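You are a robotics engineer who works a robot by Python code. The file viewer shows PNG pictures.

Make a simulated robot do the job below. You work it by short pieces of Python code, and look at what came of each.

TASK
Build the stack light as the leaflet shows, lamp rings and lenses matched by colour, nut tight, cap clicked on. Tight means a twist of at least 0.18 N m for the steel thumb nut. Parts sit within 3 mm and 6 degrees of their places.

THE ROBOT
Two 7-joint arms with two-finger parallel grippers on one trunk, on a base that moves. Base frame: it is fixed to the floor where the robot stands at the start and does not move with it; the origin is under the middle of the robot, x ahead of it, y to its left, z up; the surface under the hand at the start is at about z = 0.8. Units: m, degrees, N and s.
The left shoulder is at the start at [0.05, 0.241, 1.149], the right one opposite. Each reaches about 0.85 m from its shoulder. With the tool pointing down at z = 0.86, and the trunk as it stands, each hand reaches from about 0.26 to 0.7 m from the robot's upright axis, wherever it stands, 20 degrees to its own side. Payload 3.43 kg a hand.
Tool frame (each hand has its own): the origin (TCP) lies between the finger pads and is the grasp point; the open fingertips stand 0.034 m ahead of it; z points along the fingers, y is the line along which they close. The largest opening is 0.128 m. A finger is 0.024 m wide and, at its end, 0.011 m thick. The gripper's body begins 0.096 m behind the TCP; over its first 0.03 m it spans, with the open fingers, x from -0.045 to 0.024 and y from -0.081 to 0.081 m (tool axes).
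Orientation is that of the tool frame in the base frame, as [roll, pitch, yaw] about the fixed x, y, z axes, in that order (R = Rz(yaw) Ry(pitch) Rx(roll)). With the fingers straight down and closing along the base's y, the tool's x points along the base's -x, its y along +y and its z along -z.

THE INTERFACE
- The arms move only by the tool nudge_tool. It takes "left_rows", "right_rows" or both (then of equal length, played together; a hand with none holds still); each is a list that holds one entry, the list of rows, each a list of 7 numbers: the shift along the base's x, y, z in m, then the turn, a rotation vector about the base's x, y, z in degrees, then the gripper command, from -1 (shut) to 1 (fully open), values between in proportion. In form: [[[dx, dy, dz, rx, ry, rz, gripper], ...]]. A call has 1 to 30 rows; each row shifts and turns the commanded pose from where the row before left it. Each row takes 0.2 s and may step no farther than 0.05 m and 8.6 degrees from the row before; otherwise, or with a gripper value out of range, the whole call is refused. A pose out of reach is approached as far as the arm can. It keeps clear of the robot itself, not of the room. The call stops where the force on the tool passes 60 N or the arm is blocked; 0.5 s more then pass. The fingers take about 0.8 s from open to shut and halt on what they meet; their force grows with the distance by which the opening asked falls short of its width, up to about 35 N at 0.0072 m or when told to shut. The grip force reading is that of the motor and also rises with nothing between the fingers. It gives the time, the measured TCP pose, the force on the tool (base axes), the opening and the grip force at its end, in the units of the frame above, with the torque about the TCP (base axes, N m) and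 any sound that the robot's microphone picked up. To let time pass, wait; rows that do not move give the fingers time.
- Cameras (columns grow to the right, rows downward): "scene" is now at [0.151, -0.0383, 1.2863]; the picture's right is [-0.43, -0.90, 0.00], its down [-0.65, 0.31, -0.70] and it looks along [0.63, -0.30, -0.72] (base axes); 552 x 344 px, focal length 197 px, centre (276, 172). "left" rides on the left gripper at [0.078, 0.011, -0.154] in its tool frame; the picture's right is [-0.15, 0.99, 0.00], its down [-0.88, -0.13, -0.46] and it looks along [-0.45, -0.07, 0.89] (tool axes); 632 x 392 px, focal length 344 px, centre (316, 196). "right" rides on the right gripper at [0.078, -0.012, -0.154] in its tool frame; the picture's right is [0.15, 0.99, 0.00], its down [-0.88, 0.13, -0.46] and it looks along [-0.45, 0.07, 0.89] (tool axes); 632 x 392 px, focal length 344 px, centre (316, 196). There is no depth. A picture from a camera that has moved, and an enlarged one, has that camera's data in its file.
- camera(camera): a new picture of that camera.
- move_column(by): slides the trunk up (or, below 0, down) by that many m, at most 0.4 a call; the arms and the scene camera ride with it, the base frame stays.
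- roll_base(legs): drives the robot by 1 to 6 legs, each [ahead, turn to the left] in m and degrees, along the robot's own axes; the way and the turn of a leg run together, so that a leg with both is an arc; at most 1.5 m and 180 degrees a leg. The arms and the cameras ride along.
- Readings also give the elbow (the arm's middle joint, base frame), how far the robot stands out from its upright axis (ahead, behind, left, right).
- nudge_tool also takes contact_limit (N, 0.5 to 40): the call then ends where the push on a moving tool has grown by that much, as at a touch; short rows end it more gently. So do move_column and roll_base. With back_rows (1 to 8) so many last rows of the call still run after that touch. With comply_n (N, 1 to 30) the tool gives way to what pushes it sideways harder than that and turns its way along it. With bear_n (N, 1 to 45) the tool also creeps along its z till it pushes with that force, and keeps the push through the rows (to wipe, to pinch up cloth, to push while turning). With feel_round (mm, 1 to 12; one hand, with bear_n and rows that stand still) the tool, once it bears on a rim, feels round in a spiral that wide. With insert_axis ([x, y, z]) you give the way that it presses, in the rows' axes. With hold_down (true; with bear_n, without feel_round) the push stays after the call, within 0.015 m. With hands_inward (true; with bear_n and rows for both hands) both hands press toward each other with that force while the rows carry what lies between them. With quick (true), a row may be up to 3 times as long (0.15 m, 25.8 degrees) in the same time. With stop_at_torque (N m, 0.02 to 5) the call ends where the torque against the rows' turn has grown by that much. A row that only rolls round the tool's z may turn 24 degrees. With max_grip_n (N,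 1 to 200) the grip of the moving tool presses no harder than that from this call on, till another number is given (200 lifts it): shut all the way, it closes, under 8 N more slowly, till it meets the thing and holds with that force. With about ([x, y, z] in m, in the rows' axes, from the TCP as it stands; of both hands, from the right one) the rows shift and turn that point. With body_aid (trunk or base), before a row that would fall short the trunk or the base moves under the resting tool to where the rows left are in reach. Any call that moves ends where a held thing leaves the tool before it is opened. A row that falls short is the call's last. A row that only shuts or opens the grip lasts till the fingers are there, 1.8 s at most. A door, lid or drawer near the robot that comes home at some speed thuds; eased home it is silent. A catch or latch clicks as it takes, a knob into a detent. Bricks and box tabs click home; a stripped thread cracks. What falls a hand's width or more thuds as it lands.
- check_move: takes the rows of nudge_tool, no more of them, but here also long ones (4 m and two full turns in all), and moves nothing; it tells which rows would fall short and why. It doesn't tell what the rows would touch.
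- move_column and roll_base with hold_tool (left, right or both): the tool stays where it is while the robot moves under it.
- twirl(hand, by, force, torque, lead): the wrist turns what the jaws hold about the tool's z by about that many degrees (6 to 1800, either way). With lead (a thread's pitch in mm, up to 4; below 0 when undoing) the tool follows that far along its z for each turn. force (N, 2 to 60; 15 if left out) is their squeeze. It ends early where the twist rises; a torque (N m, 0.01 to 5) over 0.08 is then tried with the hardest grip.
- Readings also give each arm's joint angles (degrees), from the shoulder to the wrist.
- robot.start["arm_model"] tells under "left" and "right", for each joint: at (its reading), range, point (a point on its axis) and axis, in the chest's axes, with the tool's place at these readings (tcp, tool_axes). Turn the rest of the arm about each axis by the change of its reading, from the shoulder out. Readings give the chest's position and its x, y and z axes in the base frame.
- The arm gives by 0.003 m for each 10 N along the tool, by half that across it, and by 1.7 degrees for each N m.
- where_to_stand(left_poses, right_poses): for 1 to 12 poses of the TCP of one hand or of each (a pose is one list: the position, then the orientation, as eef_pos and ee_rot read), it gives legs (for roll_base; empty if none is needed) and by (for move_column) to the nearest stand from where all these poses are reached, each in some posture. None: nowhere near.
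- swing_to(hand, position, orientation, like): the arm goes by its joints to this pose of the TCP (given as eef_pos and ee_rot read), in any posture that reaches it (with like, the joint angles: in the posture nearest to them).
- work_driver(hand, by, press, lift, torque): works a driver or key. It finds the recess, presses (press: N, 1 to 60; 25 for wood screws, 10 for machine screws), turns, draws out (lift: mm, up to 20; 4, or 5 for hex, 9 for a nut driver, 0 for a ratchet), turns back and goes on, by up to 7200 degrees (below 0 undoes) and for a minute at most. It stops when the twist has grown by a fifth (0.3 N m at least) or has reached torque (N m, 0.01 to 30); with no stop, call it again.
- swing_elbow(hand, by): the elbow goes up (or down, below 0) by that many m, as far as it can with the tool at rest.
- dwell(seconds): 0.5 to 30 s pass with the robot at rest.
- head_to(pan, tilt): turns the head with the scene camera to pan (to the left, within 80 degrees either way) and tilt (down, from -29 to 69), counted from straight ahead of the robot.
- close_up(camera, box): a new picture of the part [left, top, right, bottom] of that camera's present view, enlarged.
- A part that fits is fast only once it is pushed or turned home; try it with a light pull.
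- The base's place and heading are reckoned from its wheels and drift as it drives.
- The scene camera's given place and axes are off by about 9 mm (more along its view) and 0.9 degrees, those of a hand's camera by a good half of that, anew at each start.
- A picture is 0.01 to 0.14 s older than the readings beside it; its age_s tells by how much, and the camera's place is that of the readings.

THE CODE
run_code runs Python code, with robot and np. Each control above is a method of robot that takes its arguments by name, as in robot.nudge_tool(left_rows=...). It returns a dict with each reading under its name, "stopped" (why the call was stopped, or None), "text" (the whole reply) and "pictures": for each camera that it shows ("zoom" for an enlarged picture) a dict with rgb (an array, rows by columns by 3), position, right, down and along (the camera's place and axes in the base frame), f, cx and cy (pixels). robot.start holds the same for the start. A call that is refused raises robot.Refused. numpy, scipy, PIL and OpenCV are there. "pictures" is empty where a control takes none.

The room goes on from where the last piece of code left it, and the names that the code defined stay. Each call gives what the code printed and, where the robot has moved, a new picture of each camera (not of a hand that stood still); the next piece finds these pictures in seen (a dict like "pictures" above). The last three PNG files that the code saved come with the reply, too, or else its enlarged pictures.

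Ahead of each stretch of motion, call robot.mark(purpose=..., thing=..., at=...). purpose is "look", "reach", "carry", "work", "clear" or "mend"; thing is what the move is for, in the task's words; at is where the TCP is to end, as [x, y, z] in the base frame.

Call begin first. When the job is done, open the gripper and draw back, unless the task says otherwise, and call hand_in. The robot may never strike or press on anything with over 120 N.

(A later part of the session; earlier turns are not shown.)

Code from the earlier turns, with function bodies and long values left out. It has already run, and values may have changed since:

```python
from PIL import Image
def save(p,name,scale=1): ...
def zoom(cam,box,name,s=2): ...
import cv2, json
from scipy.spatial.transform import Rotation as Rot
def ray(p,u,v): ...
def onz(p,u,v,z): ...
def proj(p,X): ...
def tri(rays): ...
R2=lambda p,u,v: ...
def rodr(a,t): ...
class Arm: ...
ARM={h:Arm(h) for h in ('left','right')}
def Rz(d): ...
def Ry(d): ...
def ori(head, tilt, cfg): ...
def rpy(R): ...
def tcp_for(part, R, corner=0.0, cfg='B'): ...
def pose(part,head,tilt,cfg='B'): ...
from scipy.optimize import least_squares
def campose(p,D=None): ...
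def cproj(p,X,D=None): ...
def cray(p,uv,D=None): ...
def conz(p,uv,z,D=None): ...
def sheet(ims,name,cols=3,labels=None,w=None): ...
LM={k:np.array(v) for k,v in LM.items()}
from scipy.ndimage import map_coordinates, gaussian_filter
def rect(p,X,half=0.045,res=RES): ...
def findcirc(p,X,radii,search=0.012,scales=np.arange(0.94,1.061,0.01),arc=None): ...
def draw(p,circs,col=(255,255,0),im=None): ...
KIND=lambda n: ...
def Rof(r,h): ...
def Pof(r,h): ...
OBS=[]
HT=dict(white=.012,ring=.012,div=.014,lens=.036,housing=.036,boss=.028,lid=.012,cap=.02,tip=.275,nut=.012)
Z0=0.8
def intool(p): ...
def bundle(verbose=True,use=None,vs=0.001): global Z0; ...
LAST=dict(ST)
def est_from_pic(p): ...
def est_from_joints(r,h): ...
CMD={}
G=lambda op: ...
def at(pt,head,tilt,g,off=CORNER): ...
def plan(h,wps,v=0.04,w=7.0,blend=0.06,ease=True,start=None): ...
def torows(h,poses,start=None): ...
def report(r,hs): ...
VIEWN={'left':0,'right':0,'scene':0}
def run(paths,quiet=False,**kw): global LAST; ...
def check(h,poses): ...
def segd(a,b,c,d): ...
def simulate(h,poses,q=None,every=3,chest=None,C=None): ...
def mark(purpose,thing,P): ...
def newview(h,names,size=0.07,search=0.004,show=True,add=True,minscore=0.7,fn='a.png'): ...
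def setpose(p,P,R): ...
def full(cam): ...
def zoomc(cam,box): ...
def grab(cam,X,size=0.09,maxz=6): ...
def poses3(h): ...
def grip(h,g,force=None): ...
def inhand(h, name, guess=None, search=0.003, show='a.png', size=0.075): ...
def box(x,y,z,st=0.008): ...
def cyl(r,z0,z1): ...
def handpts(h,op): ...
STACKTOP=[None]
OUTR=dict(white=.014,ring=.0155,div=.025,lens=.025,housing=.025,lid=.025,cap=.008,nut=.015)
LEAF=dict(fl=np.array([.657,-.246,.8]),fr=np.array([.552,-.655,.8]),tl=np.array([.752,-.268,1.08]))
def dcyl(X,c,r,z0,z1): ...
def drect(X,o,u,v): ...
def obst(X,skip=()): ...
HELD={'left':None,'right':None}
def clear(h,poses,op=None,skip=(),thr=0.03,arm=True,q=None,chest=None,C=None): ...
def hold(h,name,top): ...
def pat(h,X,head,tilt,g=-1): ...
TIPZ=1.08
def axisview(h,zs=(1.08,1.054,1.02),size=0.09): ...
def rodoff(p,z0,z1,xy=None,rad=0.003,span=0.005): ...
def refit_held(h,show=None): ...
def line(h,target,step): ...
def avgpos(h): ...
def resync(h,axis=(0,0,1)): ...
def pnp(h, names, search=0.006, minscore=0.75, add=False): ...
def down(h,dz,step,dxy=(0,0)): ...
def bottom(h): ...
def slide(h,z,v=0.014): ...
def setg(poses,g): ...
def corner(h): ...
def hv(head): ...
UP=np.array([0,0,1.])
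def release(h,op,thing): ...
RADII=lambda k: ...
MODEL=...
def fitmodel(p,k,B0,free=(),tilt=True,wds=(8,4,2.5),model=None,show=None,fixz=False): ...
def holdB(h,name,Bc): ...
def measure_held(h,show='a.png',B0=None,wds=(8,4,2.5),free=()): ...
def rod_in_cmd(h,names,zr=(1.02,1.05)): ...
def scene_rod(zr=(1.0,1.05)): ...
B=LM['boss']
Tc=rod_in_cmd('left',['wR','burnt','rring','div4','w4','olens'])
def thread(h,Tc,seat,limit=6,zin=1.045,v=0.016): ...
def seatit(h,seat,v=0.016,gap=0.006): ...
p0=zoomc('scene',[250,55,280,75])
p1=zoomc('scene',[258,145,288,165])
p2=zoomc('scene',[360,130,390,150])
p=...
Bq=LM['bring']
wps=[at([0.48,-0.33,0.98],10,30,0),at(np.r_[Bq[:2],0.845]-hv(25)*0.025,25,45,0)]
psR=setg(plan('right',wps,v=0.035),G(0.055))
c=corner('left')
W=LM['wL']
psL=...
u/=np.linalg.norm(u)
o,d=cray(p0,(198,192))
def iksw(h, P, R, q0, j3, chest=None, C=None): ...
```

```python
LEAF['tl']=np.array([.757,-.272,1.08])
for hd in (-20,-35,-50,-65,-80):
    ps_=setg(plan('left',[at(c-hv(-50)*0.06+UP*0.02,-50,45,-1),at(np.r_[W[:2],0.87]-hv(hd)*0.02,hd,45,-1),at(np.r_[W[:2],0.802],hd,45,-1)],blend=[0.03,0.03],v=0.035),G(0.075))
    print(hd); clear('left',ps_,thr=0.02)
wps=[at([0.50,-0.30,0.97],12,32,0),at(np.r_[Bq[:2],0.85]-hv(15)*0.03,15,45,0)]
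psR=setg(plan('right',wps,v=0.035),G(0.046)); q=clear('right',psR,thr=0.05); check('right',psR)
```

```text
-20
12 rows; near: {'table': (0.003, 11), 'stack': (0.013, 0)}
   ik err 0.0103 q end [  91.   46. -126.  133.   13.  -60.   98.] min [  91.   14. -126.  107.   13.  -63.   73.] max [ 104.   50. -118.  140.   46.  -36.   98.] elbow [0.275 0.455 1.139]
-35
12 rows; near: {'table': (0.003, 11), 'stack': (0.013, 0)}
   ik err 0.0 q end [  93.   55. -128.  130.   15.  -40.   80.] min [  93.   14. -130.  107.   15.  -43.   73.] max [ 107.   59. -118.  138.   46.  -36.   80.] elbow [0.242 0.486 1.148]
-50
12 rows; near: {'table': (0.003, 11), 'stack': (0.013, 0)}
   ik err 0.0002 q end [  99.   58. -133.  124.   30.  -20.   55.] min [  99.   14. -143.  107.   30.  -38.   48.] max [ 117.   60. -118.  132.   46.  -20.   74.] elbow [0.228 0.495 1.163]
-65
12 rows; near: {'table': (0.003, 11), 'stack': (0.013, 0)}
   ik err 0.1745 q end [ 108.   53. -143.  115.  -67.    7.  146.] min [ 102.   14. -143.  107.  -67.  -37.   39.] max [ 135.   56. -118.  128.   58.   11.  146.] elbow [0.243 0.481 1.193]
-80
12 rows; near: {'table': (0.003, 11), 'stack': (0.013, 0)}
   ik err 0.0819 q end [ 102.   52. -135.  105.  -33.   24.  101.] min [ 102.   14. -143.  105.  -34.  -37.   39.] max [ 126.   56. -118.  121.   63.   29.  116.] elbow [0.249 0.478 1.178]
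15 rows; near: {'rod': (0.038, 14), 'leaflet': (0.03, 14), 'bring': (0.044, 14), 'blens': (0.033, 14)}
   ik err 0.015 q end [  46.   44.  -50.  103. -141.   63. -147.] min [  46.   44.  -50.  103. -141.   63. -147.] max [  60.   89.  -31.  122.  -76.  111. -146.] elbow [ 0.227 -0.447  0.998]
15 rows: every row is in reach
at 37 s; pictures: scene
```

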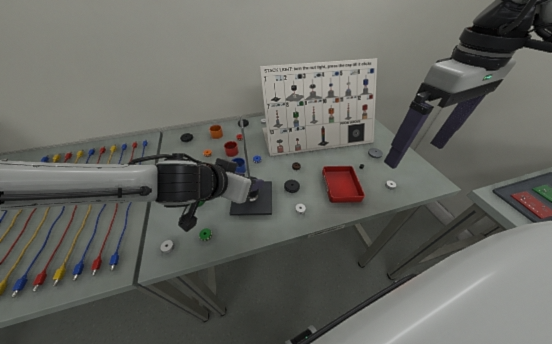

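```python
release('left',0.075,'black divider')
c=corner('left')
psL=setg(plan('left',[at(c-hv(-50)*0.055+UP*0.01,-50,45,-1),at(np.r_[W[:2],0.865]-hv(-35)*0.0,-35,45,-1)],blend=[0.03],v=0.035),G(0.075))
psL=psL[:5]+setg(psL[5:],G(0.05))
clear('left',psL,thr=0.03)
mark('reach','blue lamp ring',at([Bq[0],Bq[1],Z0+0.002],15,45,0)[0])
r=run({'left':psL,'right':psR})
o=newview('right',['bring','blens','rlens','oring','rring','olens','div2','div3'],search=0.006,minscore=0.7); poses3('right')
o=newview('left',['wL','gring','glens'],search=0.006,minscore=0.7,fn='b.png'); poses3('left')
```

```text
t 37.9 stopped: None
left_mean force: [-0.12, -0.01, 0.27] | right_mean force: [0.35, -0.16, -0.15] | left joints allow a turn about the tool's z of: [320.0, -180.0]
left pos [ 0.4907 -0.1072  0.8999] -cmd mm [-1.2 -1.2 -0.2] rot [0.15 0.13 0.1 ] F [-0.7, -0.1, 0.3] M [0.0, 0.01, -0.01] open 0.0752 gf 0.1
   q [101.9, 11.8, -118.0, 103.6, 47.4, -34.6, 71.7] elbow [0.3515, 0.2884, 1.205] chest [0.0002, 0.0002, 1.149]
10 rows; near: {'stack': (0.012, 0)}
   ik err 0.0 q end [ 107.   57. -129.  136.   30.  -41.   74.] min [ 102.   13. -129.  106.   30.  -42.   73.] max [ 107.   57. -118.  136.   46.  -35.   78.] elbow [0.228 0.493 1.19 ]
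t 41.5 stopped: None
left joints allow a turn about the tool's z of: [260.0, -120.0] | right joints allow a turn about the tool's z of: [360.0, -90.0]
left pos [0.438  0.1332 0.8972] -cmd mm [-1.3 -1.2 -0.3] rot [-0.    0.37  0.19] F [-0.3, -0.8, 0.6] M [0.0, 0.03, 0.05] open 0.0511 gf 0.2
   q [102.6, 58.2, -124.9, 135.8, 31.2, -42.4, 70.9] elbow [0.2245, 0.4973, 1.1782] chest [0.0002, 0.0004, 1.15]
right pos [ 0.6101 -0.2068  0.8832] -cmd mm [-0.8  0.7  0.7] rot [-0.1   0.39  0.1 ] F [0.5, -0.3, -0.4] M [-0.02, -0.01, 0.01] open 0.0455 gf 0.0
   q [45.2, 43.5, -48.5, 102.7, -141.7, 63.5, -147.8] elbow [0.2246, -0.443, 0.9956] chest [0.0002, 0.0004, 1.15]
bring d mm [2.5  0.76] r 15.45 score 0.87 0.37 
blens d mm [3.04 1.52] r 25.52 score 0.89 0.37 
rlens d mm [5.92 1.57] r 24.73 score 0.42 0.28 SKIP
oring d mm [6.63 3.27] r 14.99 score 0.46 0.43 SKIP
rring d mm [6.46 1.86] r 14.32 score 0.2 0.24 SKIP
olens d mm [-3.38 -1.96] r 24.46 score 0.09 0.16 SKIP
div2 d mm [ 3.63 -6.24] r 20.37 score 0.09 0.17 SKIP
right read/pic/joints - cmd mm [-0.8  0.7  0.7] [-0.8  1.2 -0.9] [-0.5  0.7 -0.7]
wL d mm [2.27 0.62] r 14.16 score 0.97 1.0 
gring d mm [1.57 0.26] r 15.0 score 0.91 0.61 
glens d mm [ 3.97 -1.61] r 25.31 score 0.92 0.9 
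left read/pic/joints - cmd mm [-1.3 -1.2 -0.3] [-0.3 -3.5 -2. ] [-0.5 -0.9 -1.1]
at 42 s; pictures: scene, right, left, a.png, b.png
```

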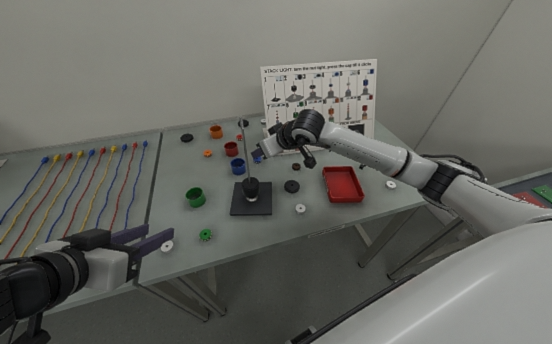

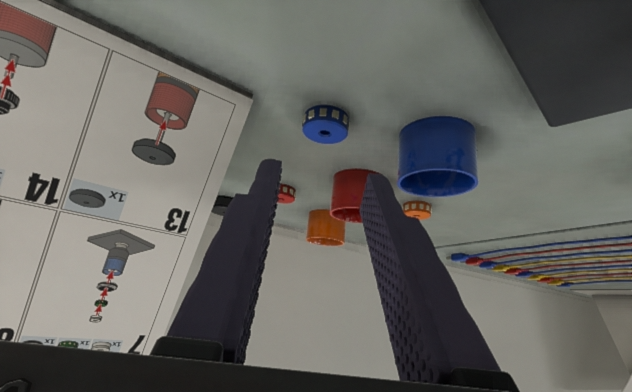

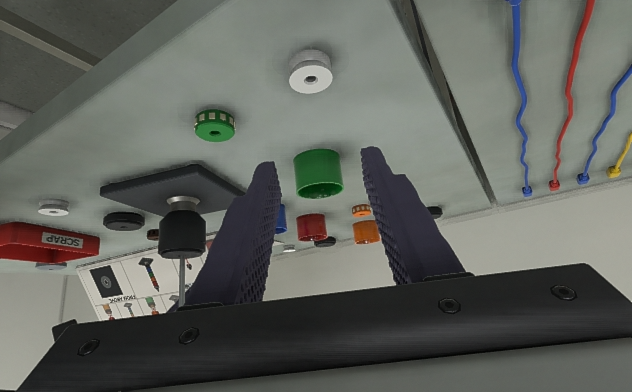

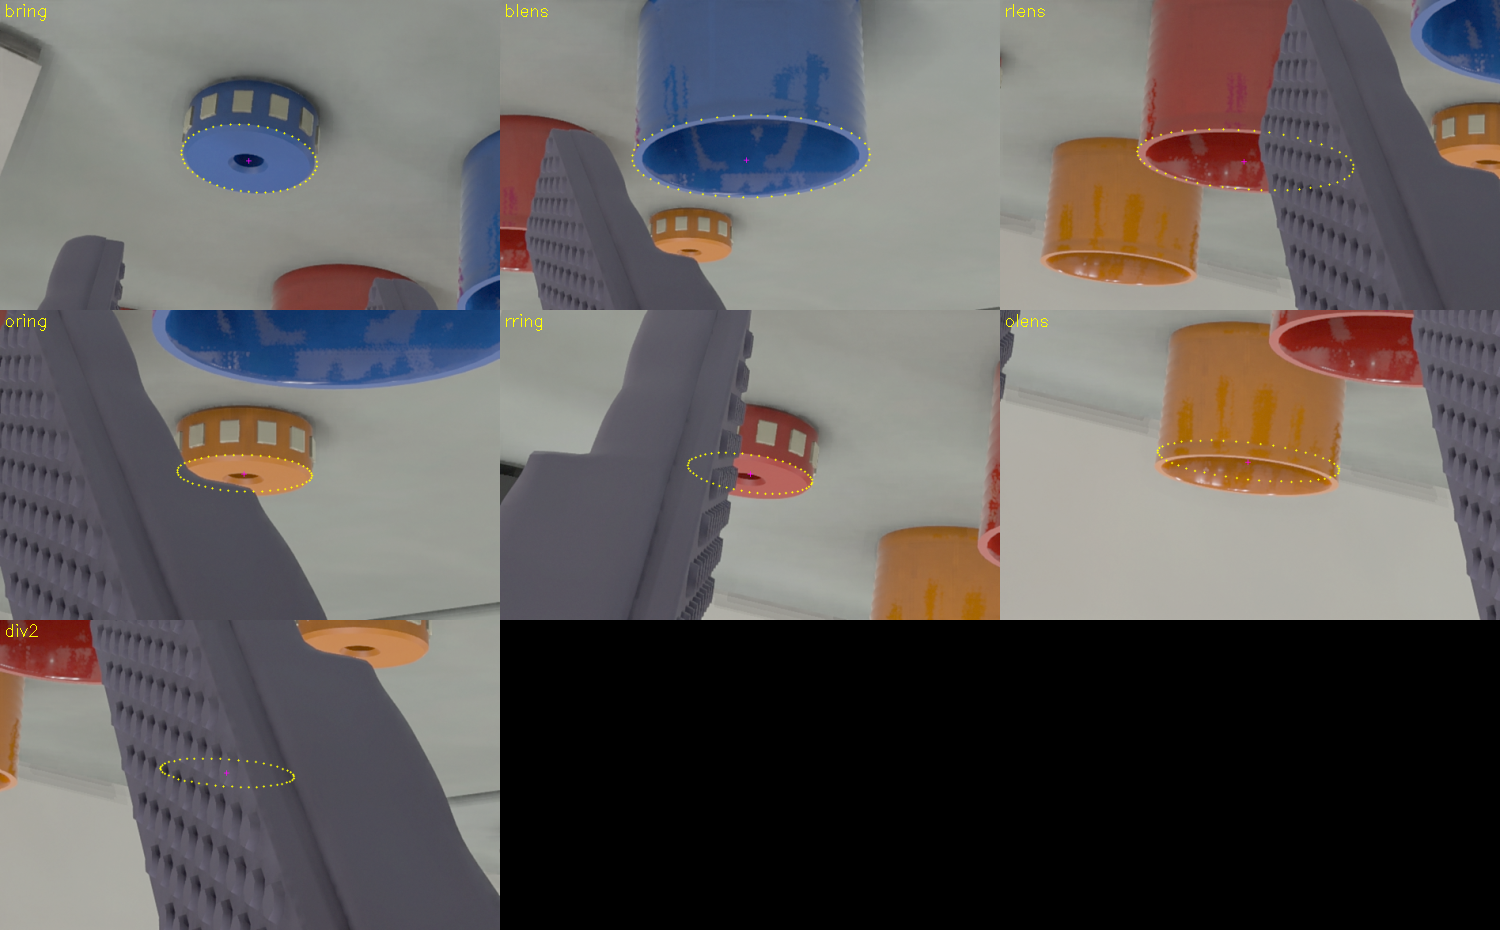

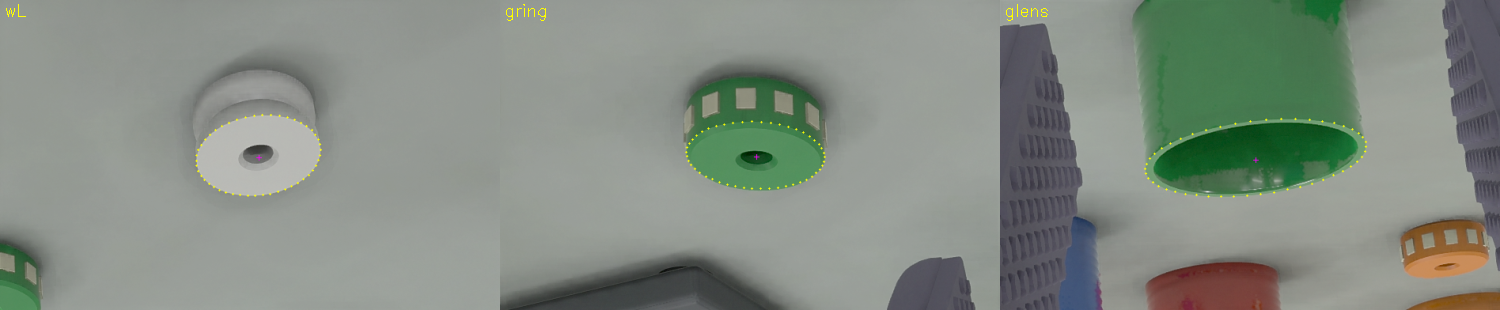

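```python
CMD['left']['P']=CMD['left']['P']+np.array([-0.0007,-0.0016,-0.0008])
OBS[:]=[ob for ob in OBS if ob['view'] not in(('left',VIEWN['left']),('right',VIEWN['right']))]
o=newview('left',['wL','gring','glens','wN','div3','oring','olens'],search=0.006,minscore=0.75,show=False)
o=newview('right',['bring','blens','rlens','olens','oring'],search=0.016,minscore=0.55,fn='b.png')
f=bundle(False)
full('left'); p=grab('left',LM['gring'],0.04); m=fitmodel(p,'ring',LM['gring']-[0,0,.012],free=[(0,0),(2,1),(3,1)],tilt=False); print({k:v for k,v in m.items() if k!='im'}); i1=m['im']
p=grab('left',LM['wL'],0.04); m=fitmodel(p,'white',LM['wL']-[0,0,.012],free=[(1,0),(2,1)],tilt=False); print({k:v for k,v in m.items() if k!='im'},LM['wL']); i2=m['im']
full('right'); p=grab('right',LM['bring'],0.04); m=fitmodel(p,'ring',LM['bring']-[0,0,.012],free=[(0,0),(2,1),(3,1)],tilt=False); print({k:v for k,v in m.items() if k!='im'},LM['bring']); i3=m['im']
p=grab('right',LM['blens']-[0,0,.018],0.07); m=fitmodel(p,'lens',LM['blens']-[0,0,.036],free=[(1,0),(2,1)],tilt=False); print({k:v for k,v in m.items() if k!='im'},LM['blens']); i4=m['im']
sheet([i1,i2,i3,i4],'a.png',cols=2,w=800)
```

```text
wL d mm [ 0.71 -0.36] r 14.08 score 0.97 1.0 
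gring d mm [ 0.1  -0.18] r 14.93 score 0.91 0.6 
glens d mm [ 1.45 -1.81] r 25.15 score 0.93 0.87 
wN d mm [-1.25 -0.19] r 14.04 score 0.93 0.96 
div3 d mm [-0.86 -1.9 ] r 20.98 score 0.84 0.71 
oring d mm [ 2.01 -3.06] r 14.96 score 0.71 0.39 SKIP
olens d mm [ 4.25 -5.14] r 25.15 score 0.72 0.31 SKIP
bring d mm [2.03 0.51] r 15.02 score 0.87 0.63 
blens d mm [3.02 1.54] r 25.52 score 0.89 0.42 
rlens d mm [7.19 2.51] r 25.72 score 0.44 0.23 SKIP
olens d mm [14.54  5.01] r 25.89 score 0.71 0.37 
oring d mm [6.58 3.25] r 14.95 score 0.48 0.44 SKIP
cost 47.7 n 58 Z0 0.7997 pad [0.0118 0.0647]
scene [-0.24  0.16  0.2 ] [-7.1  3.  -6.7]
left [0.55 0.15 0.29] [-3.   0.5 -7.3]
right [ 0.54  0.19 -0.18] [-3.6 -8.6 14. ]
{'boss': 29.37, 'div': 15.93, 'housing': 35.8, 'lens': 35.92, 'lid': 12.0, 'ring': 12.08, 'white': 12.03} {'boss': 14.1, 'div': 21.0, 'housing': 24.93, 'lens': 24.98, 'lid': 25.07, 'ring': 15.02, 'white': 14.08}
(('scene', 0), 'div4', array([-0.15, -1.03]), 0.0)
('left', 0) [-0.09  0.    0.04] [ 0.21  0.7  -0.01]
('left', 1) [ 0.01 -0.07  0.07] [ 0.14 -0.28  0.44]
('left', 2) [ 0.   -0.02  0.03] [-0.4   0.09 -0.01]
('left', 4) [ 0.07 -0.06 -0.07] [-0.55 -0.31 -0.21]
('left', 8) [-0.07  0.01  0.02] [ 0.3   0.55 -0.53]
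('left', 17) [ 0.07  0.13 -0.16] [-0.26 -0.05  0.16]
('right', 0) [-0.09  0.   -0.01] [-0.33  0.09 -0.12]
('right', 1) [ 0.12  0.02 -0.03] [ 0.51 -0.41  0.01]
{'B': array([0.4429, 0.0329, 0.7996]), 'tilt': array([-0., -0.]), 'free': array([0.015, 0.012, 0.001]), 'inl': 0.77, 'rms': 0.25}
{'B': array([0.4519, 0.1257, 0.8002]), 'tilt': array([ 0., -0.]), 'free': array([0.0046, 0.    ]), 'inl': 0.95, 'rms': 0.02} [0.4521 0.1257 0.8117]
{'B': array([ 0.6557, -0.1955,  0.8002]), 'tilt': array([ 0., -0.]), 'free': array([0.015 , 0.0091, 0.0001]), 'inl': 0.65, 'rms': 0.25} [ 0.6544 -0.1956  0.8117]
{'B': array([ 0.6381, -0.1211,  0.8006]), 'tilt': array([ 0., -0.]), 'free': array([0.023 , 0.0003]), 'inl': 0.94, 'rms': 0.23} [ 0.6377 -0.1207  0.8356]
at 42 s; pictures: b.png, a.png
```

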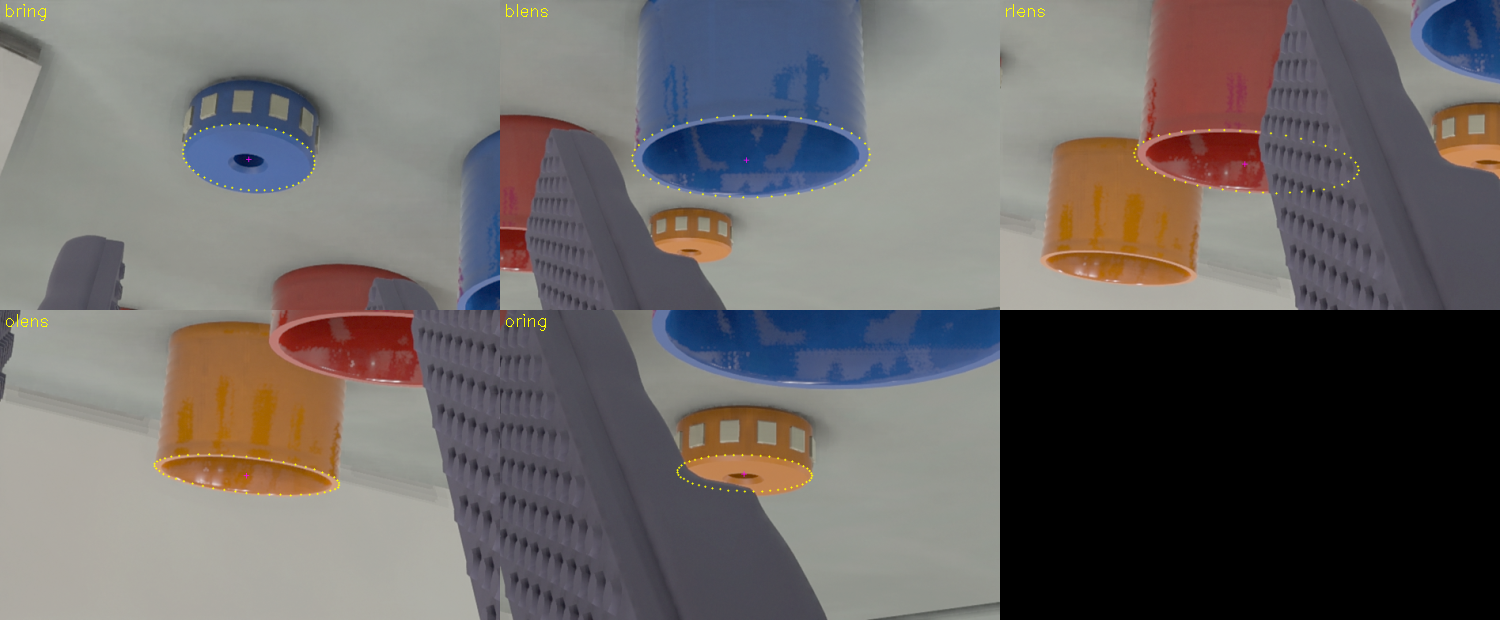

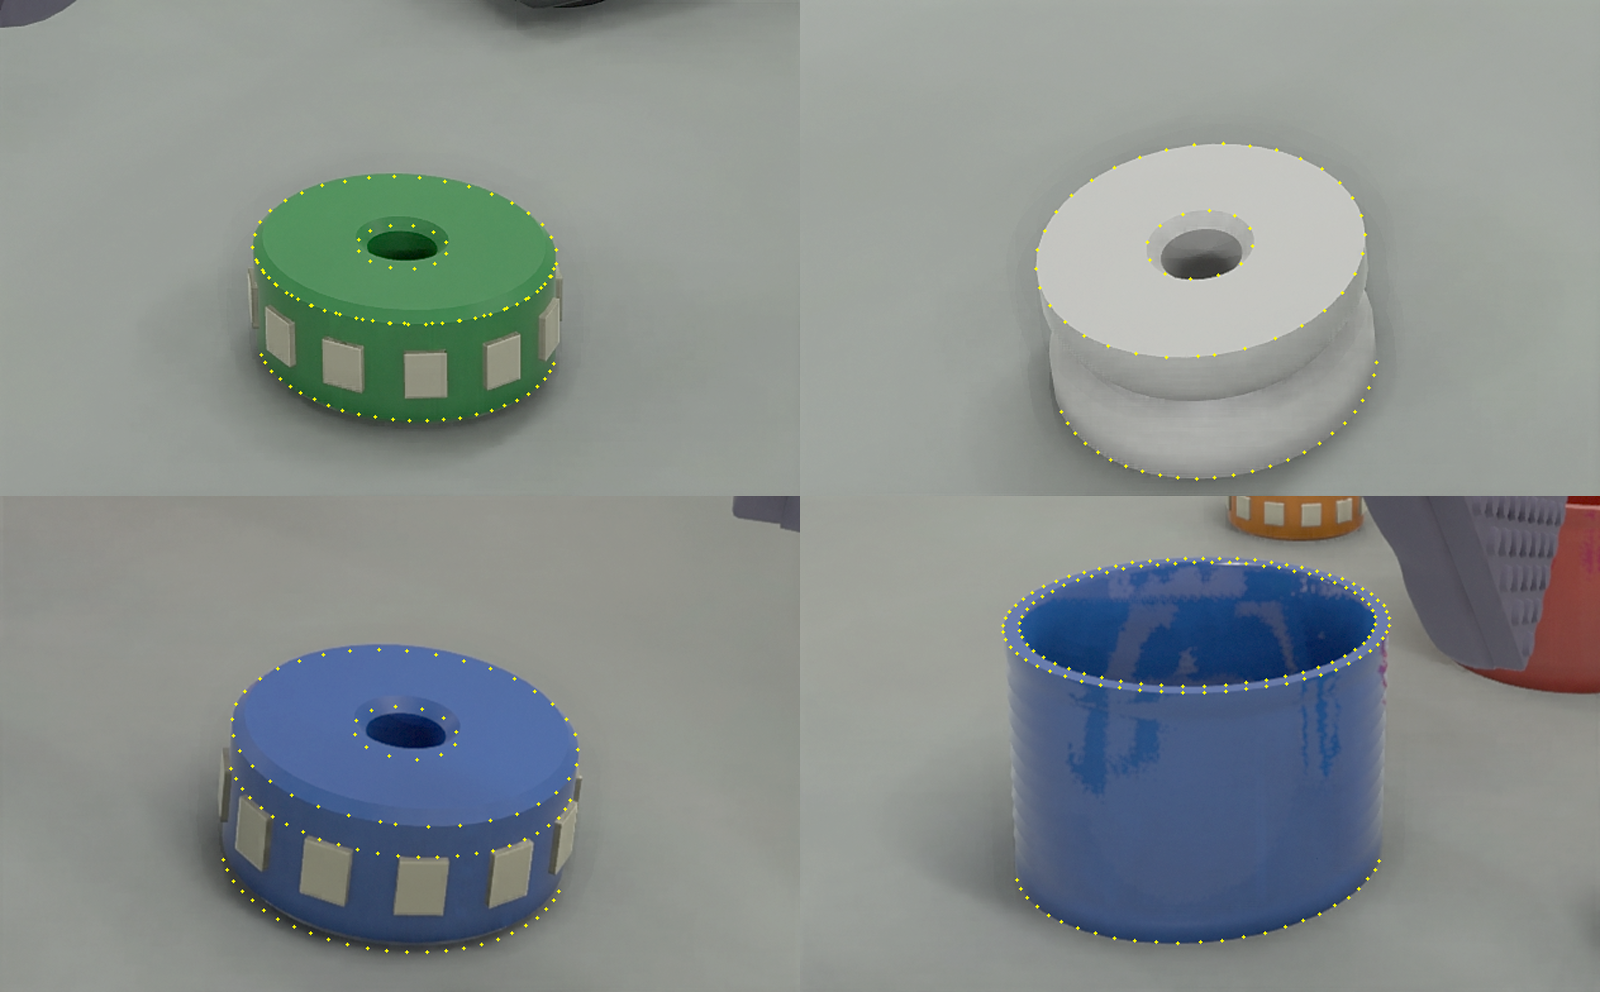

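```python
MODEL['ring']=[[.014,.013,'all'],[.0045,.013,'all'],[.01498,.012,'near'],[.01498,.001,'near']]
MODEL['lens']=[[.02495,.036,'all'],[.023,.036,'all'],[.02495,0.0002,'near']]; MODEL['white'][0][0]=MODEL['white'][2][0]=0.01402
full('left'); p=grab('left',LM['gring'],0.04); m=fitmodel(p,'ring',np.r_[LM['gring'][:2],Z0],free=[(0,0),(0,1),(1,1),(3,1)],tilt=False,wds=(4,3,2)); print({k:v for k,v in m.items() if k!='im'},LM['gring']); i1=m['im']
full('right'); p=grab('right',LM['bring'],0.04); m=fitmodel(p,'ring',np.r_[LM['bring'][:2],Z0],free=[(0,0),(0,1),(1,1),(3,1)],tilt=False,wds=(5,3,2)); print({k:v for k,v in m.items() if k!='im'},LM['bring']); i3=m['im']
sheet([i1,i3],'a.png',cols=2,w=800)
Bq=LM['bring']
ps=setg(plan('right',[at([Bq[0]+0.0005,Bq[1],Z0+0.0025],15,45,0)],v=0.02),G(0.046)); clear('right',ps,thr=0.05)
```

```text
{'B': array([0.4426, 0.0332, 0.7999]), 'tilt': array([ 0., -0.]), 'free': array([0.014 , 0.013 , 0.0131, 0.001 ]), 'inl': 0.97, 'rms': 0.23} [0.4428 0.0334 0.8117]
{'B': array([ 0.6521, -0.1961,  0.8011]), 'tilt': array([ 0., -0.]), 'free': array([0.0141, 0.0129, 0.0125, 0.0015]), 'inl': 0.45, 'rms': 0.63} [ 0.6544 -0.1956  0.8117]
5 rows; near: {'table': (0.003, 4), 'rod': (0.038, 4), 'plate': (0.047, 4), 'leaflet': (0.012, 4), 'stack': (0.024, 4), 'div3': (0.047, 4), 'bring': (0.007, 3), 'blens': (0.012, 4)}
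   ik err 0.0001 q end [  44.   38.  -51.   92. -145.   56. -150.] min [  44.   38.  -51.   92. -145.   56. -150.] max [  45.   43.  -49.  101. -142.   62. -148.] elbow [ 0.237 -0.42   0.977]
at 42 s; pictures: a.png
```

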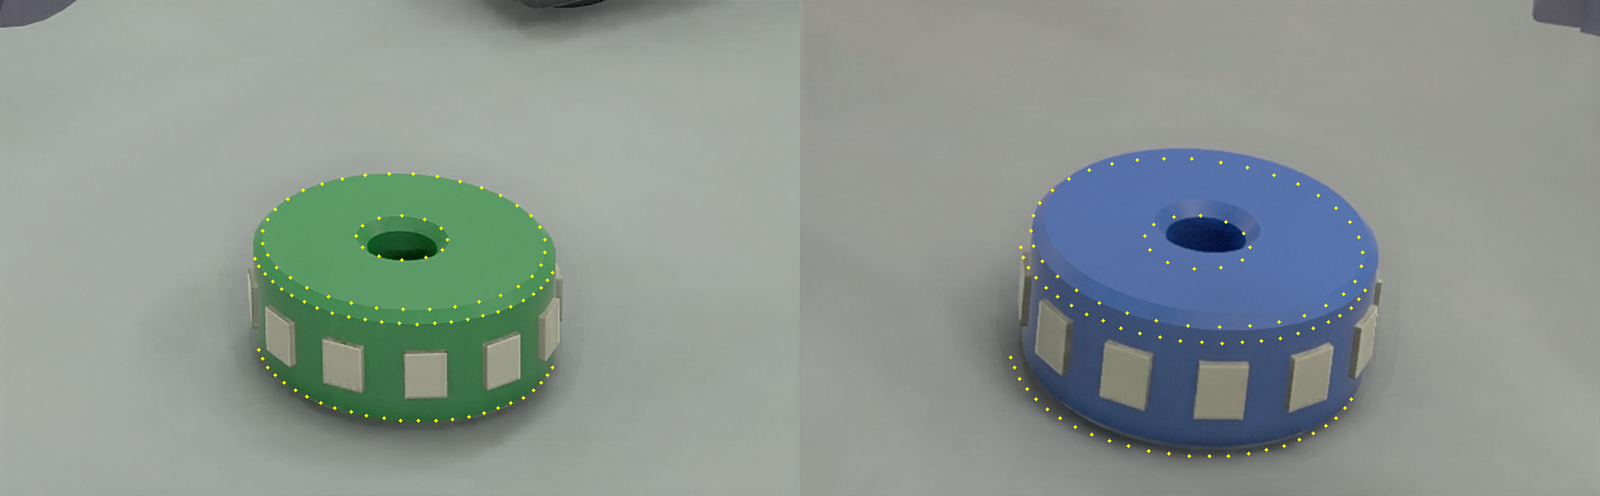

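```python
def coarse(p,k,B0,span=0.004,model=None,dspan=0.004):
    M=model or MODEL[k]; o,Rc=campose(p); az=np.arctan2(o[1]-B0[1],o[0]-B0[0])
    L=np.log(gaussian_filter(p['rgb'].astype(np.float32),(1.5,1.5,0))+12); gx=np.gradient(L,axis=1);gy=np.gradient(L,axis=0);H,W=L.shape[:2]
    ths=[az+(np.linspace(0,2*np.pi,max(24,int(m[0]*3000)),endpoint=False) if m[2]=='all' else np.linspace(-1.35,1.35,30)+(np.pi if m[2]=='far' else 0)) for m in M]
    mk=lambda d:np.vstack([np.stack([m[0]*np.cos(t+d),m[0]*np.sin(t+d),m[1]+0*t],1) for m,t in zip(M,ths)])
    X=mk(0);X1=mk(0.01); v=(B0-o)/np.linalg.norm(B0-o); dep=((B0-o)@Rc)[2]; px=p['f']/dep; best=(-1,)
    sh=np.arange(-span*px,span*px+.1,1.5); su,sv=[a.ravel() for a in np.meshgrid(sh,sh)]
    for dd in np.arange(-dspan,dspan+1e-6,0.002):
        uv=cproj(p,X+B0+v*dd); tg=cproj(p,X1+B0+v*dd)-uv; n=np.stack([tg[:,1],-tg[:,0]],1); n/=np.linalg.norm(n,axis=1)[:,None]
        U=np.clip((uv[None,:,0]+su[:,None]).astype(int),0,W-1);V=np.clip((uv[None,:,1]+sv[:,None]).astype(int),0,H-1)
        g=np.linalg.norm(gx[V,U]*n[None,:,0:1]+gy[V,U]*n[None,:,1:2],axis=2); sc=np.tanh(g/0.03).mean(1); i=sc.argmax()
        if sc[i]>best[0]: best=(sc[i],B0+v*dd+Rc[:,0]*su[i]/px+Rc[:,1]*sv[i]/px)
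    return best[1]
def fitpart(p,k,B0,span=0.004,**kw):
    return fitmodel(p,k,coarse(p,k,np.array(B0,float),span,kw.get('model')),wds=(3,2.5,2),**kw)
def measure_held(h,show='a.png',B0=None,span=0.003,name=None,**kw):
    k=KIND(name or HELD[h]['name']); full(h); B0=bottom(h) if B0 is None else B0
    p=grab(h,B0+[0,0,HT[k]/2],0.064 if k=='lens' else 0.05 if OUTR[k]>0.02 else 0.035); m=fitpart(p,k,B0,span,show=show,**kw)
    print('part at',m['B'],'off mm',((m['B']-B0)*1000).round(2),'tilt',m['tilt'].round(2),'inl',m['inl'],'rms',m['rms'],m['free']); m['p']=p; return m
m=measure_held('right',None,np.r_[LM['bring'][:2],Z0],name='bring'); Bc=m['B']
ps=setg(plan('right',[at([Bc[0],Bc[1],Z0+0.003],15,45,0)],v=0.02),G(0.046))
r=run({'right':ps})
m=measure_held('right',None,np.r_[Bc[:2],Z0],name='bring')
print('corner-part mm',((corner('right')-m['B'])*1000).round(1))
if np.linalg.norm((corner('right')-m['B'])[:2])<0.003:
    r=grip('right',-1,15); m=measure_held('right','a.png',m['B'],name='bring'); holdB('right','bring',m['B'])
```

```text
part at [ 0.6558 -0.1955  0.8002] off mm [1.48 0.1  0.51] tilt [ 0.08 -0.14] inl 0.97 rms 0.23 []
t 43.0 stopped: None
right joints allow a turn about the tool's z of: [360.0, -100.0]
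right pos [ 0.6405 -0.2     0.8351] -cmd mm [-0.3 -0.5 -0.1] rot [-0.1   0.39  0.1 ] F [-0.1, -0.9, 0.2] M [0.01, 0.01, -0.04] open 0.0455 gf 0.0
   q [44.9, 38.1, -51.4, 91.5, -144.3, 56.2, -150.5] elbow [0.2373, -0.4199, 0.9821] chest [0.0002, 0.0004, 1.15]
part at [ 0.6552 -0.1949  0.7999] off mm [-0.6   0.57  0.26] tilt [ 0.06 -0.17] inl 0.97 rms 0.22 []
corner-part mm [ 0.6 -0.6  2.7]
t 44.5 stopped: None
left_mean force: [-0.09, -0.13, 0.17] | right_mean force: [-0.06, 0.23, -0.05] | right joints allow a turn about the tool's z of: [360.0, -100.0]
right pos [ 0.6405 -0.2     0.8348] -cmd mm [-0.3 -0.5 -0.4] rot [-0.1   0.39  0.1 ] F [-0.8, 0.2, 0.3] M [0.0, 0.01, -0.02] open 0.0279 gf 12.8
   q [44.9, 38.1, -51.4, 91.5, -144.3, 56.2, -150.5] elbow [0.2383, -0.4206, 0.9789] chest [0.0002, 0.0004, 1.15]
part at [ 0.6554 -0.1955  0.8002] off mm [ 0.17 -0.63  0.29] tilt [ 0.26 -0.2 ] inl 0.97 rms 0.22 []
at 45 s; pictures: scene, right, a.png
```

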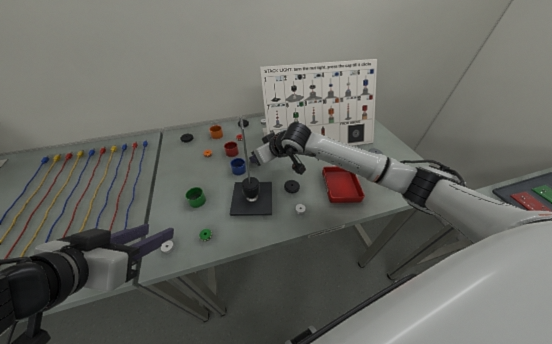

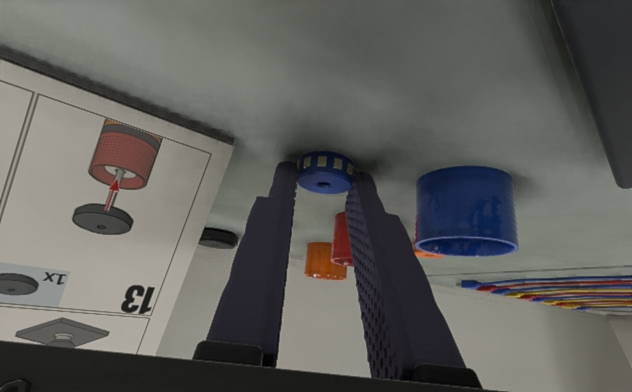

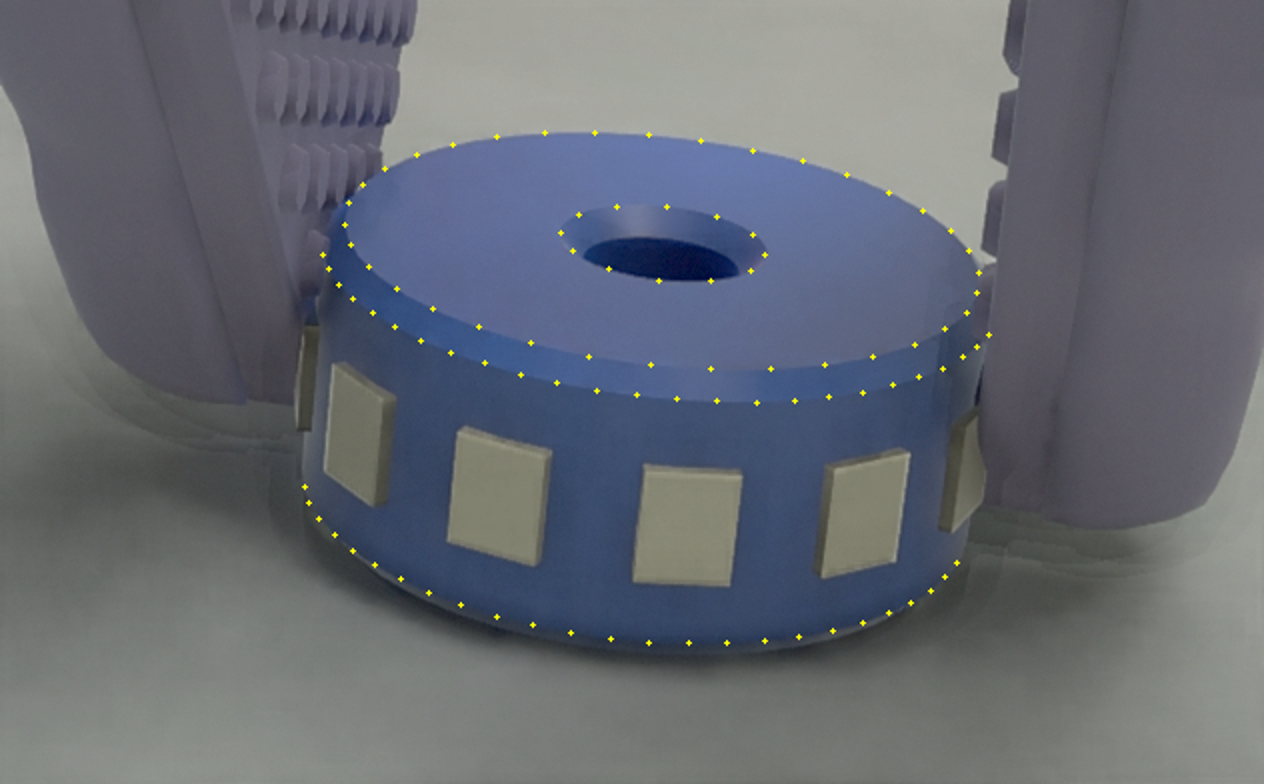

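```python
B=LM['boss']; b=bottom('right')
ps=plan('right',[pat('right',b+[-0.003,0,0.07],15,45),pat('right',[0.60,-0.205,1.13],25,45),pat('right',[B[0],B[1],TIPZ+0.012],30,45)],blend=[0.04,0.06],v=0.035)
clear('right',ps,op=0.028,thr=0.04); check('right',ps)
```

```text
15 rows; near: {'table': (0.017, 0), 'rod': (0.017, 13), 'leaflet': (0.024, 0), 'stack': (0.031, 0), 'blens': (0.024, 0), 'part-rod': (0.015, 13), 'part-leaflet': (0.033, 0), 'part-blens': (0.036, 0)}
   ik err 0.0001 q end [  74.   40.  -40.  122. -112.   96. -143.] min [  46.   39.  -51.   93. -144.   58. -159.] max [  77.   44.  -38.  122. -111.   96. -143.] elbow [ 0.29  -0.432  1.098]
15 rows: every row is in reach
at 45 s; pictures: scene
```

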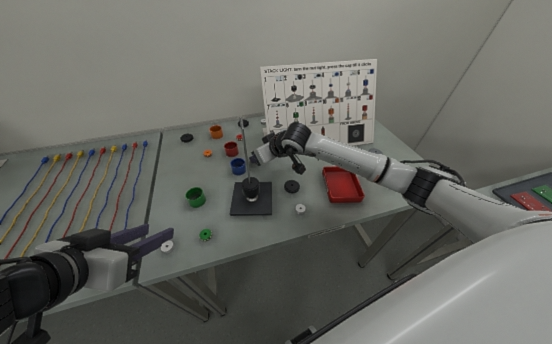

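```python
def rodclear(h,ps,op):
    return [round(float(dcyl(handpts(h,op)@R.T+P,LM['boss'],.003,.8,1.08).min()),3) for P,R,g in ps]
rc=rodclear('right',ps,0.028); print(rc)
assert min(rc[:-3])>0.025
mark('carry','blue lamp ring onto the rod',pat('right',[B[0],B[1],0.8775],30,45)[0])
r=run({'right':ps})
m=measure_held('right','b.png'); holdB('right','bring',m['B'])
o=newview('right',['olens','rlens','oring','rring','div2','div4','blens','w4','glens'],search=0.008,minscore=0.65); poses3('right'); scene_rod()
```

```text
[0.038, 0.037, 0.038, 0.039, 0.041, 0.042, 0.048, 0.069, 0.096, 0.095, 0.076, 0.045, 0.024, 0.017, 0.018]
t 47.9 stopped: None
right joints allow a turn about the tool's z of: [320.0, -30.0]
right pos [ 0.4863 -0.1258  1.1258] -cmd mm [-3.1  0.5 -1.2] rot [ 0.1  -0.17  0.  ] F [0.4, -0.5, -0.4] M [-0.02, 0.03, -0.02] open 0.0279 gf 12.9
   q [74.1, 40.4, -39.5, 122.9, -111.4, 96.5, -142.8] elbow [0.2886, -0.433, 1.0954] chest [0.0002, -0.0001, 1.1495]
part at [ 0.5026 -0.1186  1.0919] off mm [ 0.21  0.14 -0.1 ] tilt [ 0.31 -0.13] inl 0.94 rms 0.25 []
olens d mm [-3.14 -0.76] r 24.56 score 0.89 0.91 
rlens d mm [-1.5  -0.29] r 24.68 score 0.92 0.96 
oring d mm [-1.66 -1.07] r 14.71 score 0.97 0.86 
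rring d mm [-1.92 -0.08] r 14.78 score 0.96 0.88 
div2 d mm [-2.94 -1.74] r 20.55 score 0.64 0.64 SKIP
div4 d mm [-3.17  0.06] r 20.66 score 0.62 0.67 SKIP
w4 d mm [6.42 0.46] r 21.06 score 0.13 0 SKIP
glens d mm [ 0.04 -0.33] r 24.75 score 0.88 0.95 
right read/pic/joints - cmd mm [-3.1  0.5 -1.2] [-3.2  2.7 -0.4] [-2.5 -0.2 -0. ]
scene rod offset mm -0.0 0.79
at 48 s; pictures: scene, right, b.png, a.png
```

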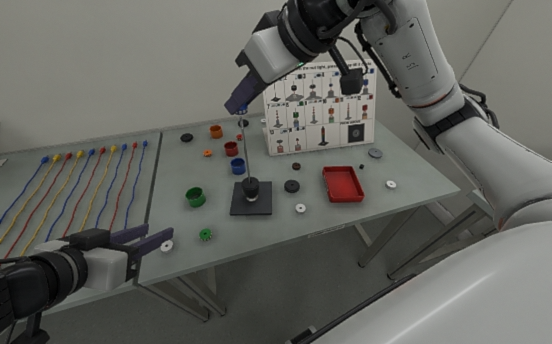

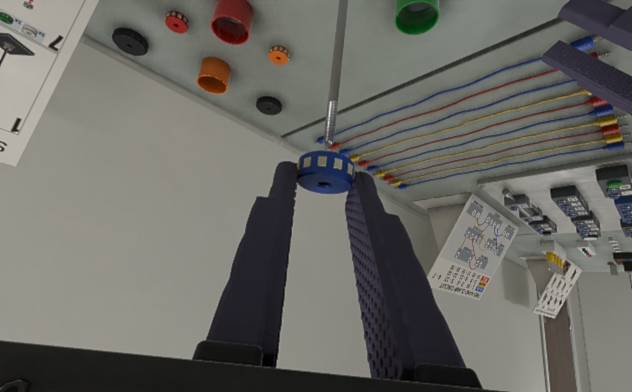

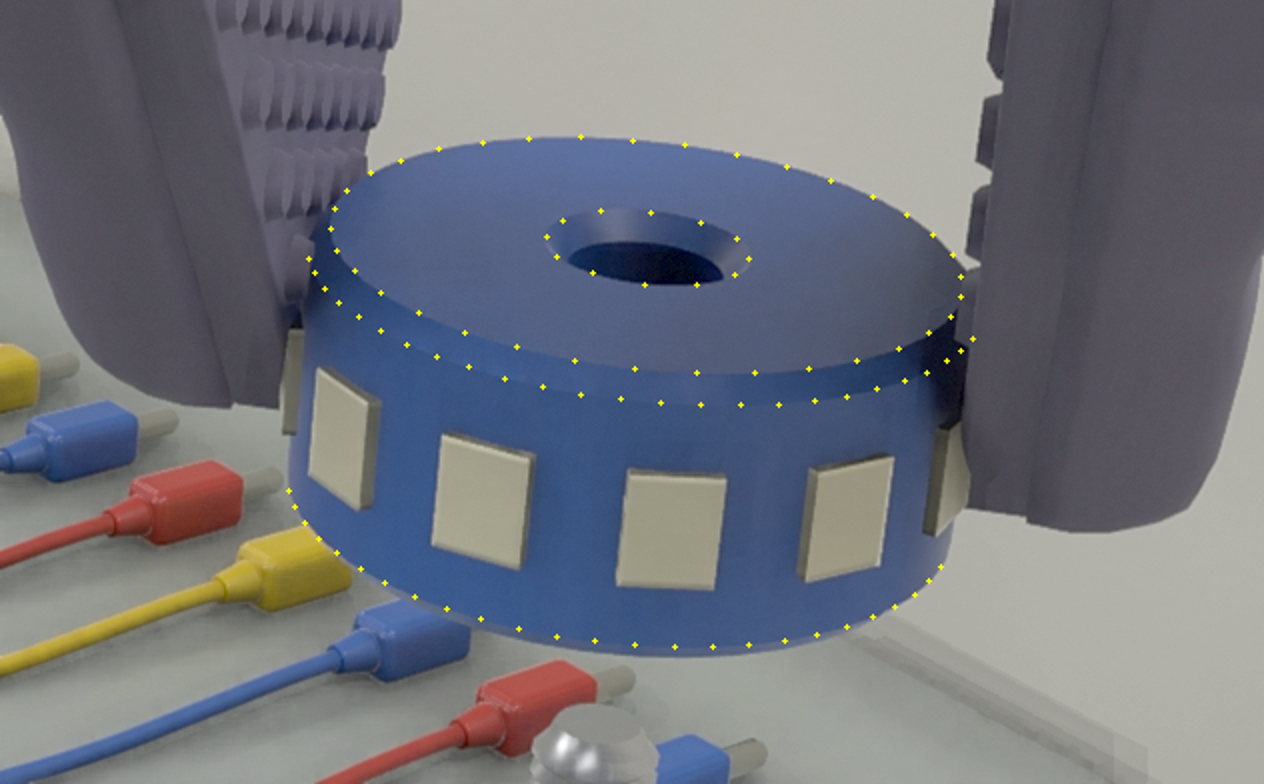

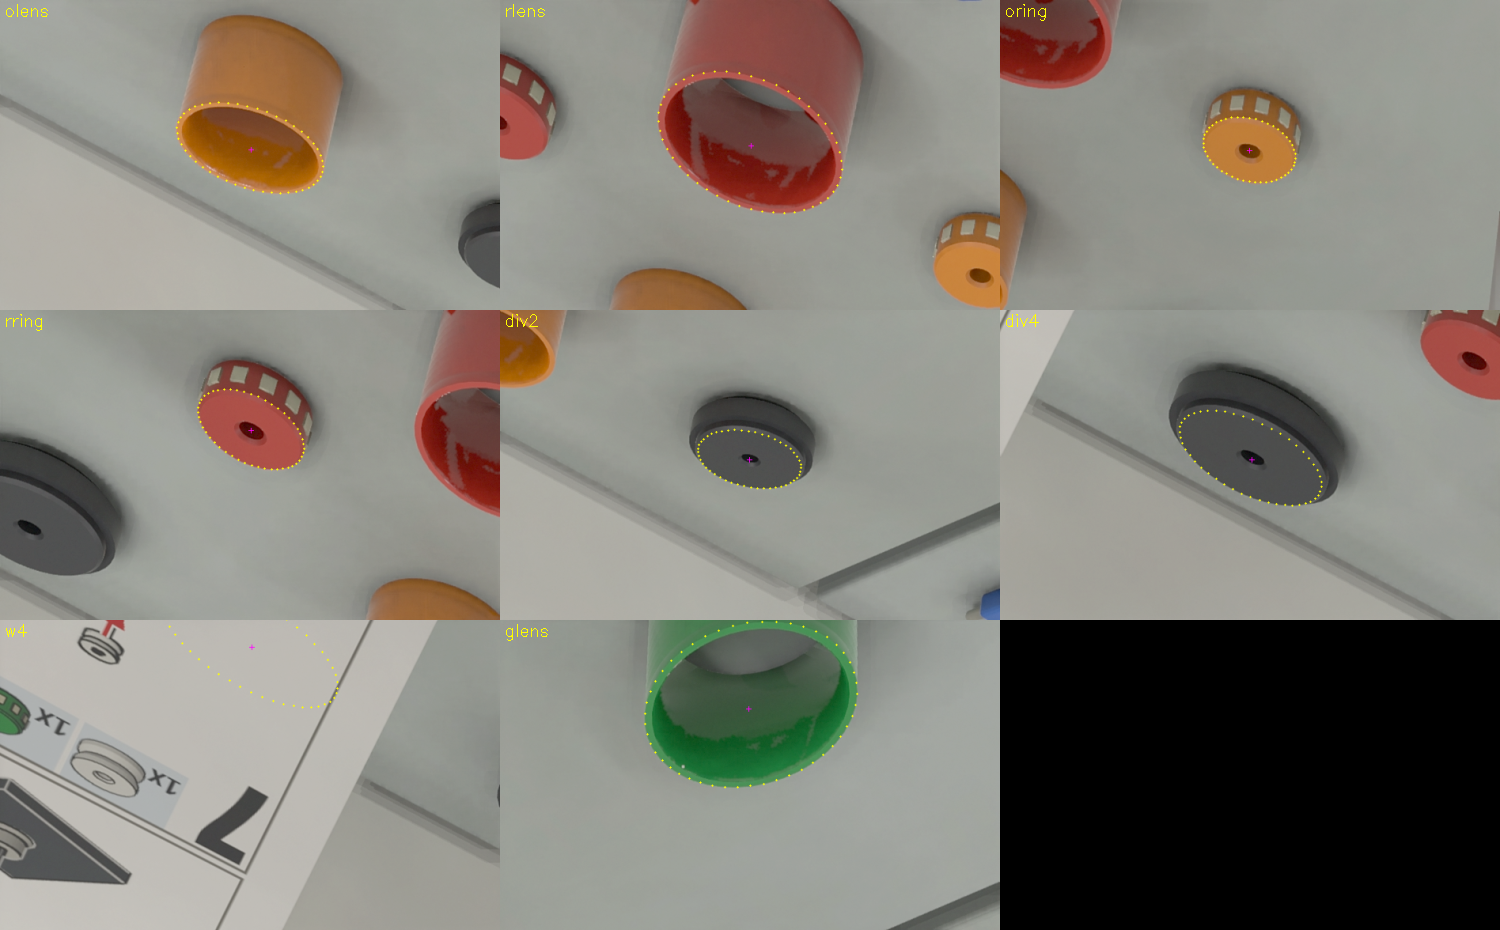

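```python
vw=('right',VIEWN['right']); Pt=avgpos('right')
for ob in OBS:
    if ob['view']==vw: setpose(ob['p'],Pt,CMD['right']['R'])
f=bundle(False)
m=measure_held('right',None); holdB('right','bring',m['B'])
Tc=rod_in_cmd('right',['olens','rlens','oring','rring','glens','div2','div4'])
print('part-tip mm',((bottom('right')-Tc)*1000).round(2))
def tipfit(cam,T0,show=None):
    p=grab(cam,T0-[0,0,0.004],0.02); return p
p=grab('right',Tc,0.03); im=draw(p,[(Tc,0.002),(Tc-[0,0,0.001],0.003)])[::-1,::-1]
full('scene'); T=np.r_[LM['boss'][:2],1.08]; bt=bottom('right')+(T-Tc); p=grab('scene',bt,0.05)
im2=draw(p,[(T,0.002),(bt+[0,0,0.001],0.015),(bt+[0,0,0.012],0.015)])
sheet([im,cv2.resize(im2[90:250,150:400],(632,392),interpolation=cv2.INTER_CUBIC)],'a.png',cols=2,w=900)
```

```text
cost 52.9 n 63 Z0 0.7996 pad [0.0118 0.0647]
scene [-0.22  0.19  0.18] [-7.5  3.4 -6.9]
left [0.53 0.16 0.29] [-3.   0.4 -7.4]
right [ 0.44  0.16 -0.26] [-3.5 -8.9 13.8]
{'boss': 29.55, 'div': 15.91, 'housing': 35.93, 'lens': 35.98, 'lid': 12.0, 'ring': 12.1, 'white': 12.03} {'boss': 14.1, 'div': 21.0, 'housing': 24.88, 'lens': 24.93, 'lid': 25.09, 'ring': 14.99, 'white': 14.07}
(('scene', 0), 'div4', array([-0.15, -1.01]), 0.0)
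('left', 0) [-0.07 -0.    0.03] [0.35 0.53 0.12]
('left', 1) [ 0.01 -0.04  0.06] [-0.03 -0.44  0.43]
('left', 2) [ 0.01 -0.02  0.03] [-0.44  0.02 -0.05]
('left', 4) [ 0.07 -0.06 -0.08] [-0.52 -0.45 -0.25]
('left', 8) [-0.07 -0.01  0.03] [ 0.3   0.45 -0.57]
('left', 17) [ 0.07  0.12 -0.15] [-0.31 -0.16  0.09]
('right', 0) [-0.05  0.01  0.02] [-0.18 -0.14 -0.04]
('right', 1) [ 0.21  0.03 -0.01] [ 0.86 -0.14  0.07]
('right', 4) [-0.12 -0.04 -0.09] [-1.03  0.56 -0.13]
part at [ 0.5025 -0.1187  1.092 ] off mm [-0.1  -0.1   0.06] tilt [ 0.28 -0.25] inl 0.95 rms 0.24 []
olens d mm [-0.97 -0.83] r 24.66 score 0.89 0.92 
rlens d mm [-0.   -0.58] r 24.76 score 0.9 0.98 
oring d mm [-0.09 -0.99] r 14.76 score 0.97 0.86 
rring d mm [-0.23 -0.38] r 14.83 score 0.97 0.83 
glens d mm [ 1.02 -0.65] r 24.77 score 0.88 0.97 
div2 d mm [-0.59 -1.44] r 20.64 score 0.62 0.7 SKIP
div4 d mm [-0.87 -0.31] r 20.73 score 0.62 0.74 SKIP
true-cmd: rot [ 0.01 -0.12  0.05] mm [-1.97 -0.05  0.68]
rod side offset 0.5 score 0.98 w 5.9
tip-nominal mm [ 1.59  0.44 -0.71]
part-tip mm [-1.13 -0.67 12.67]
at 48 s; pictures: a.png
```

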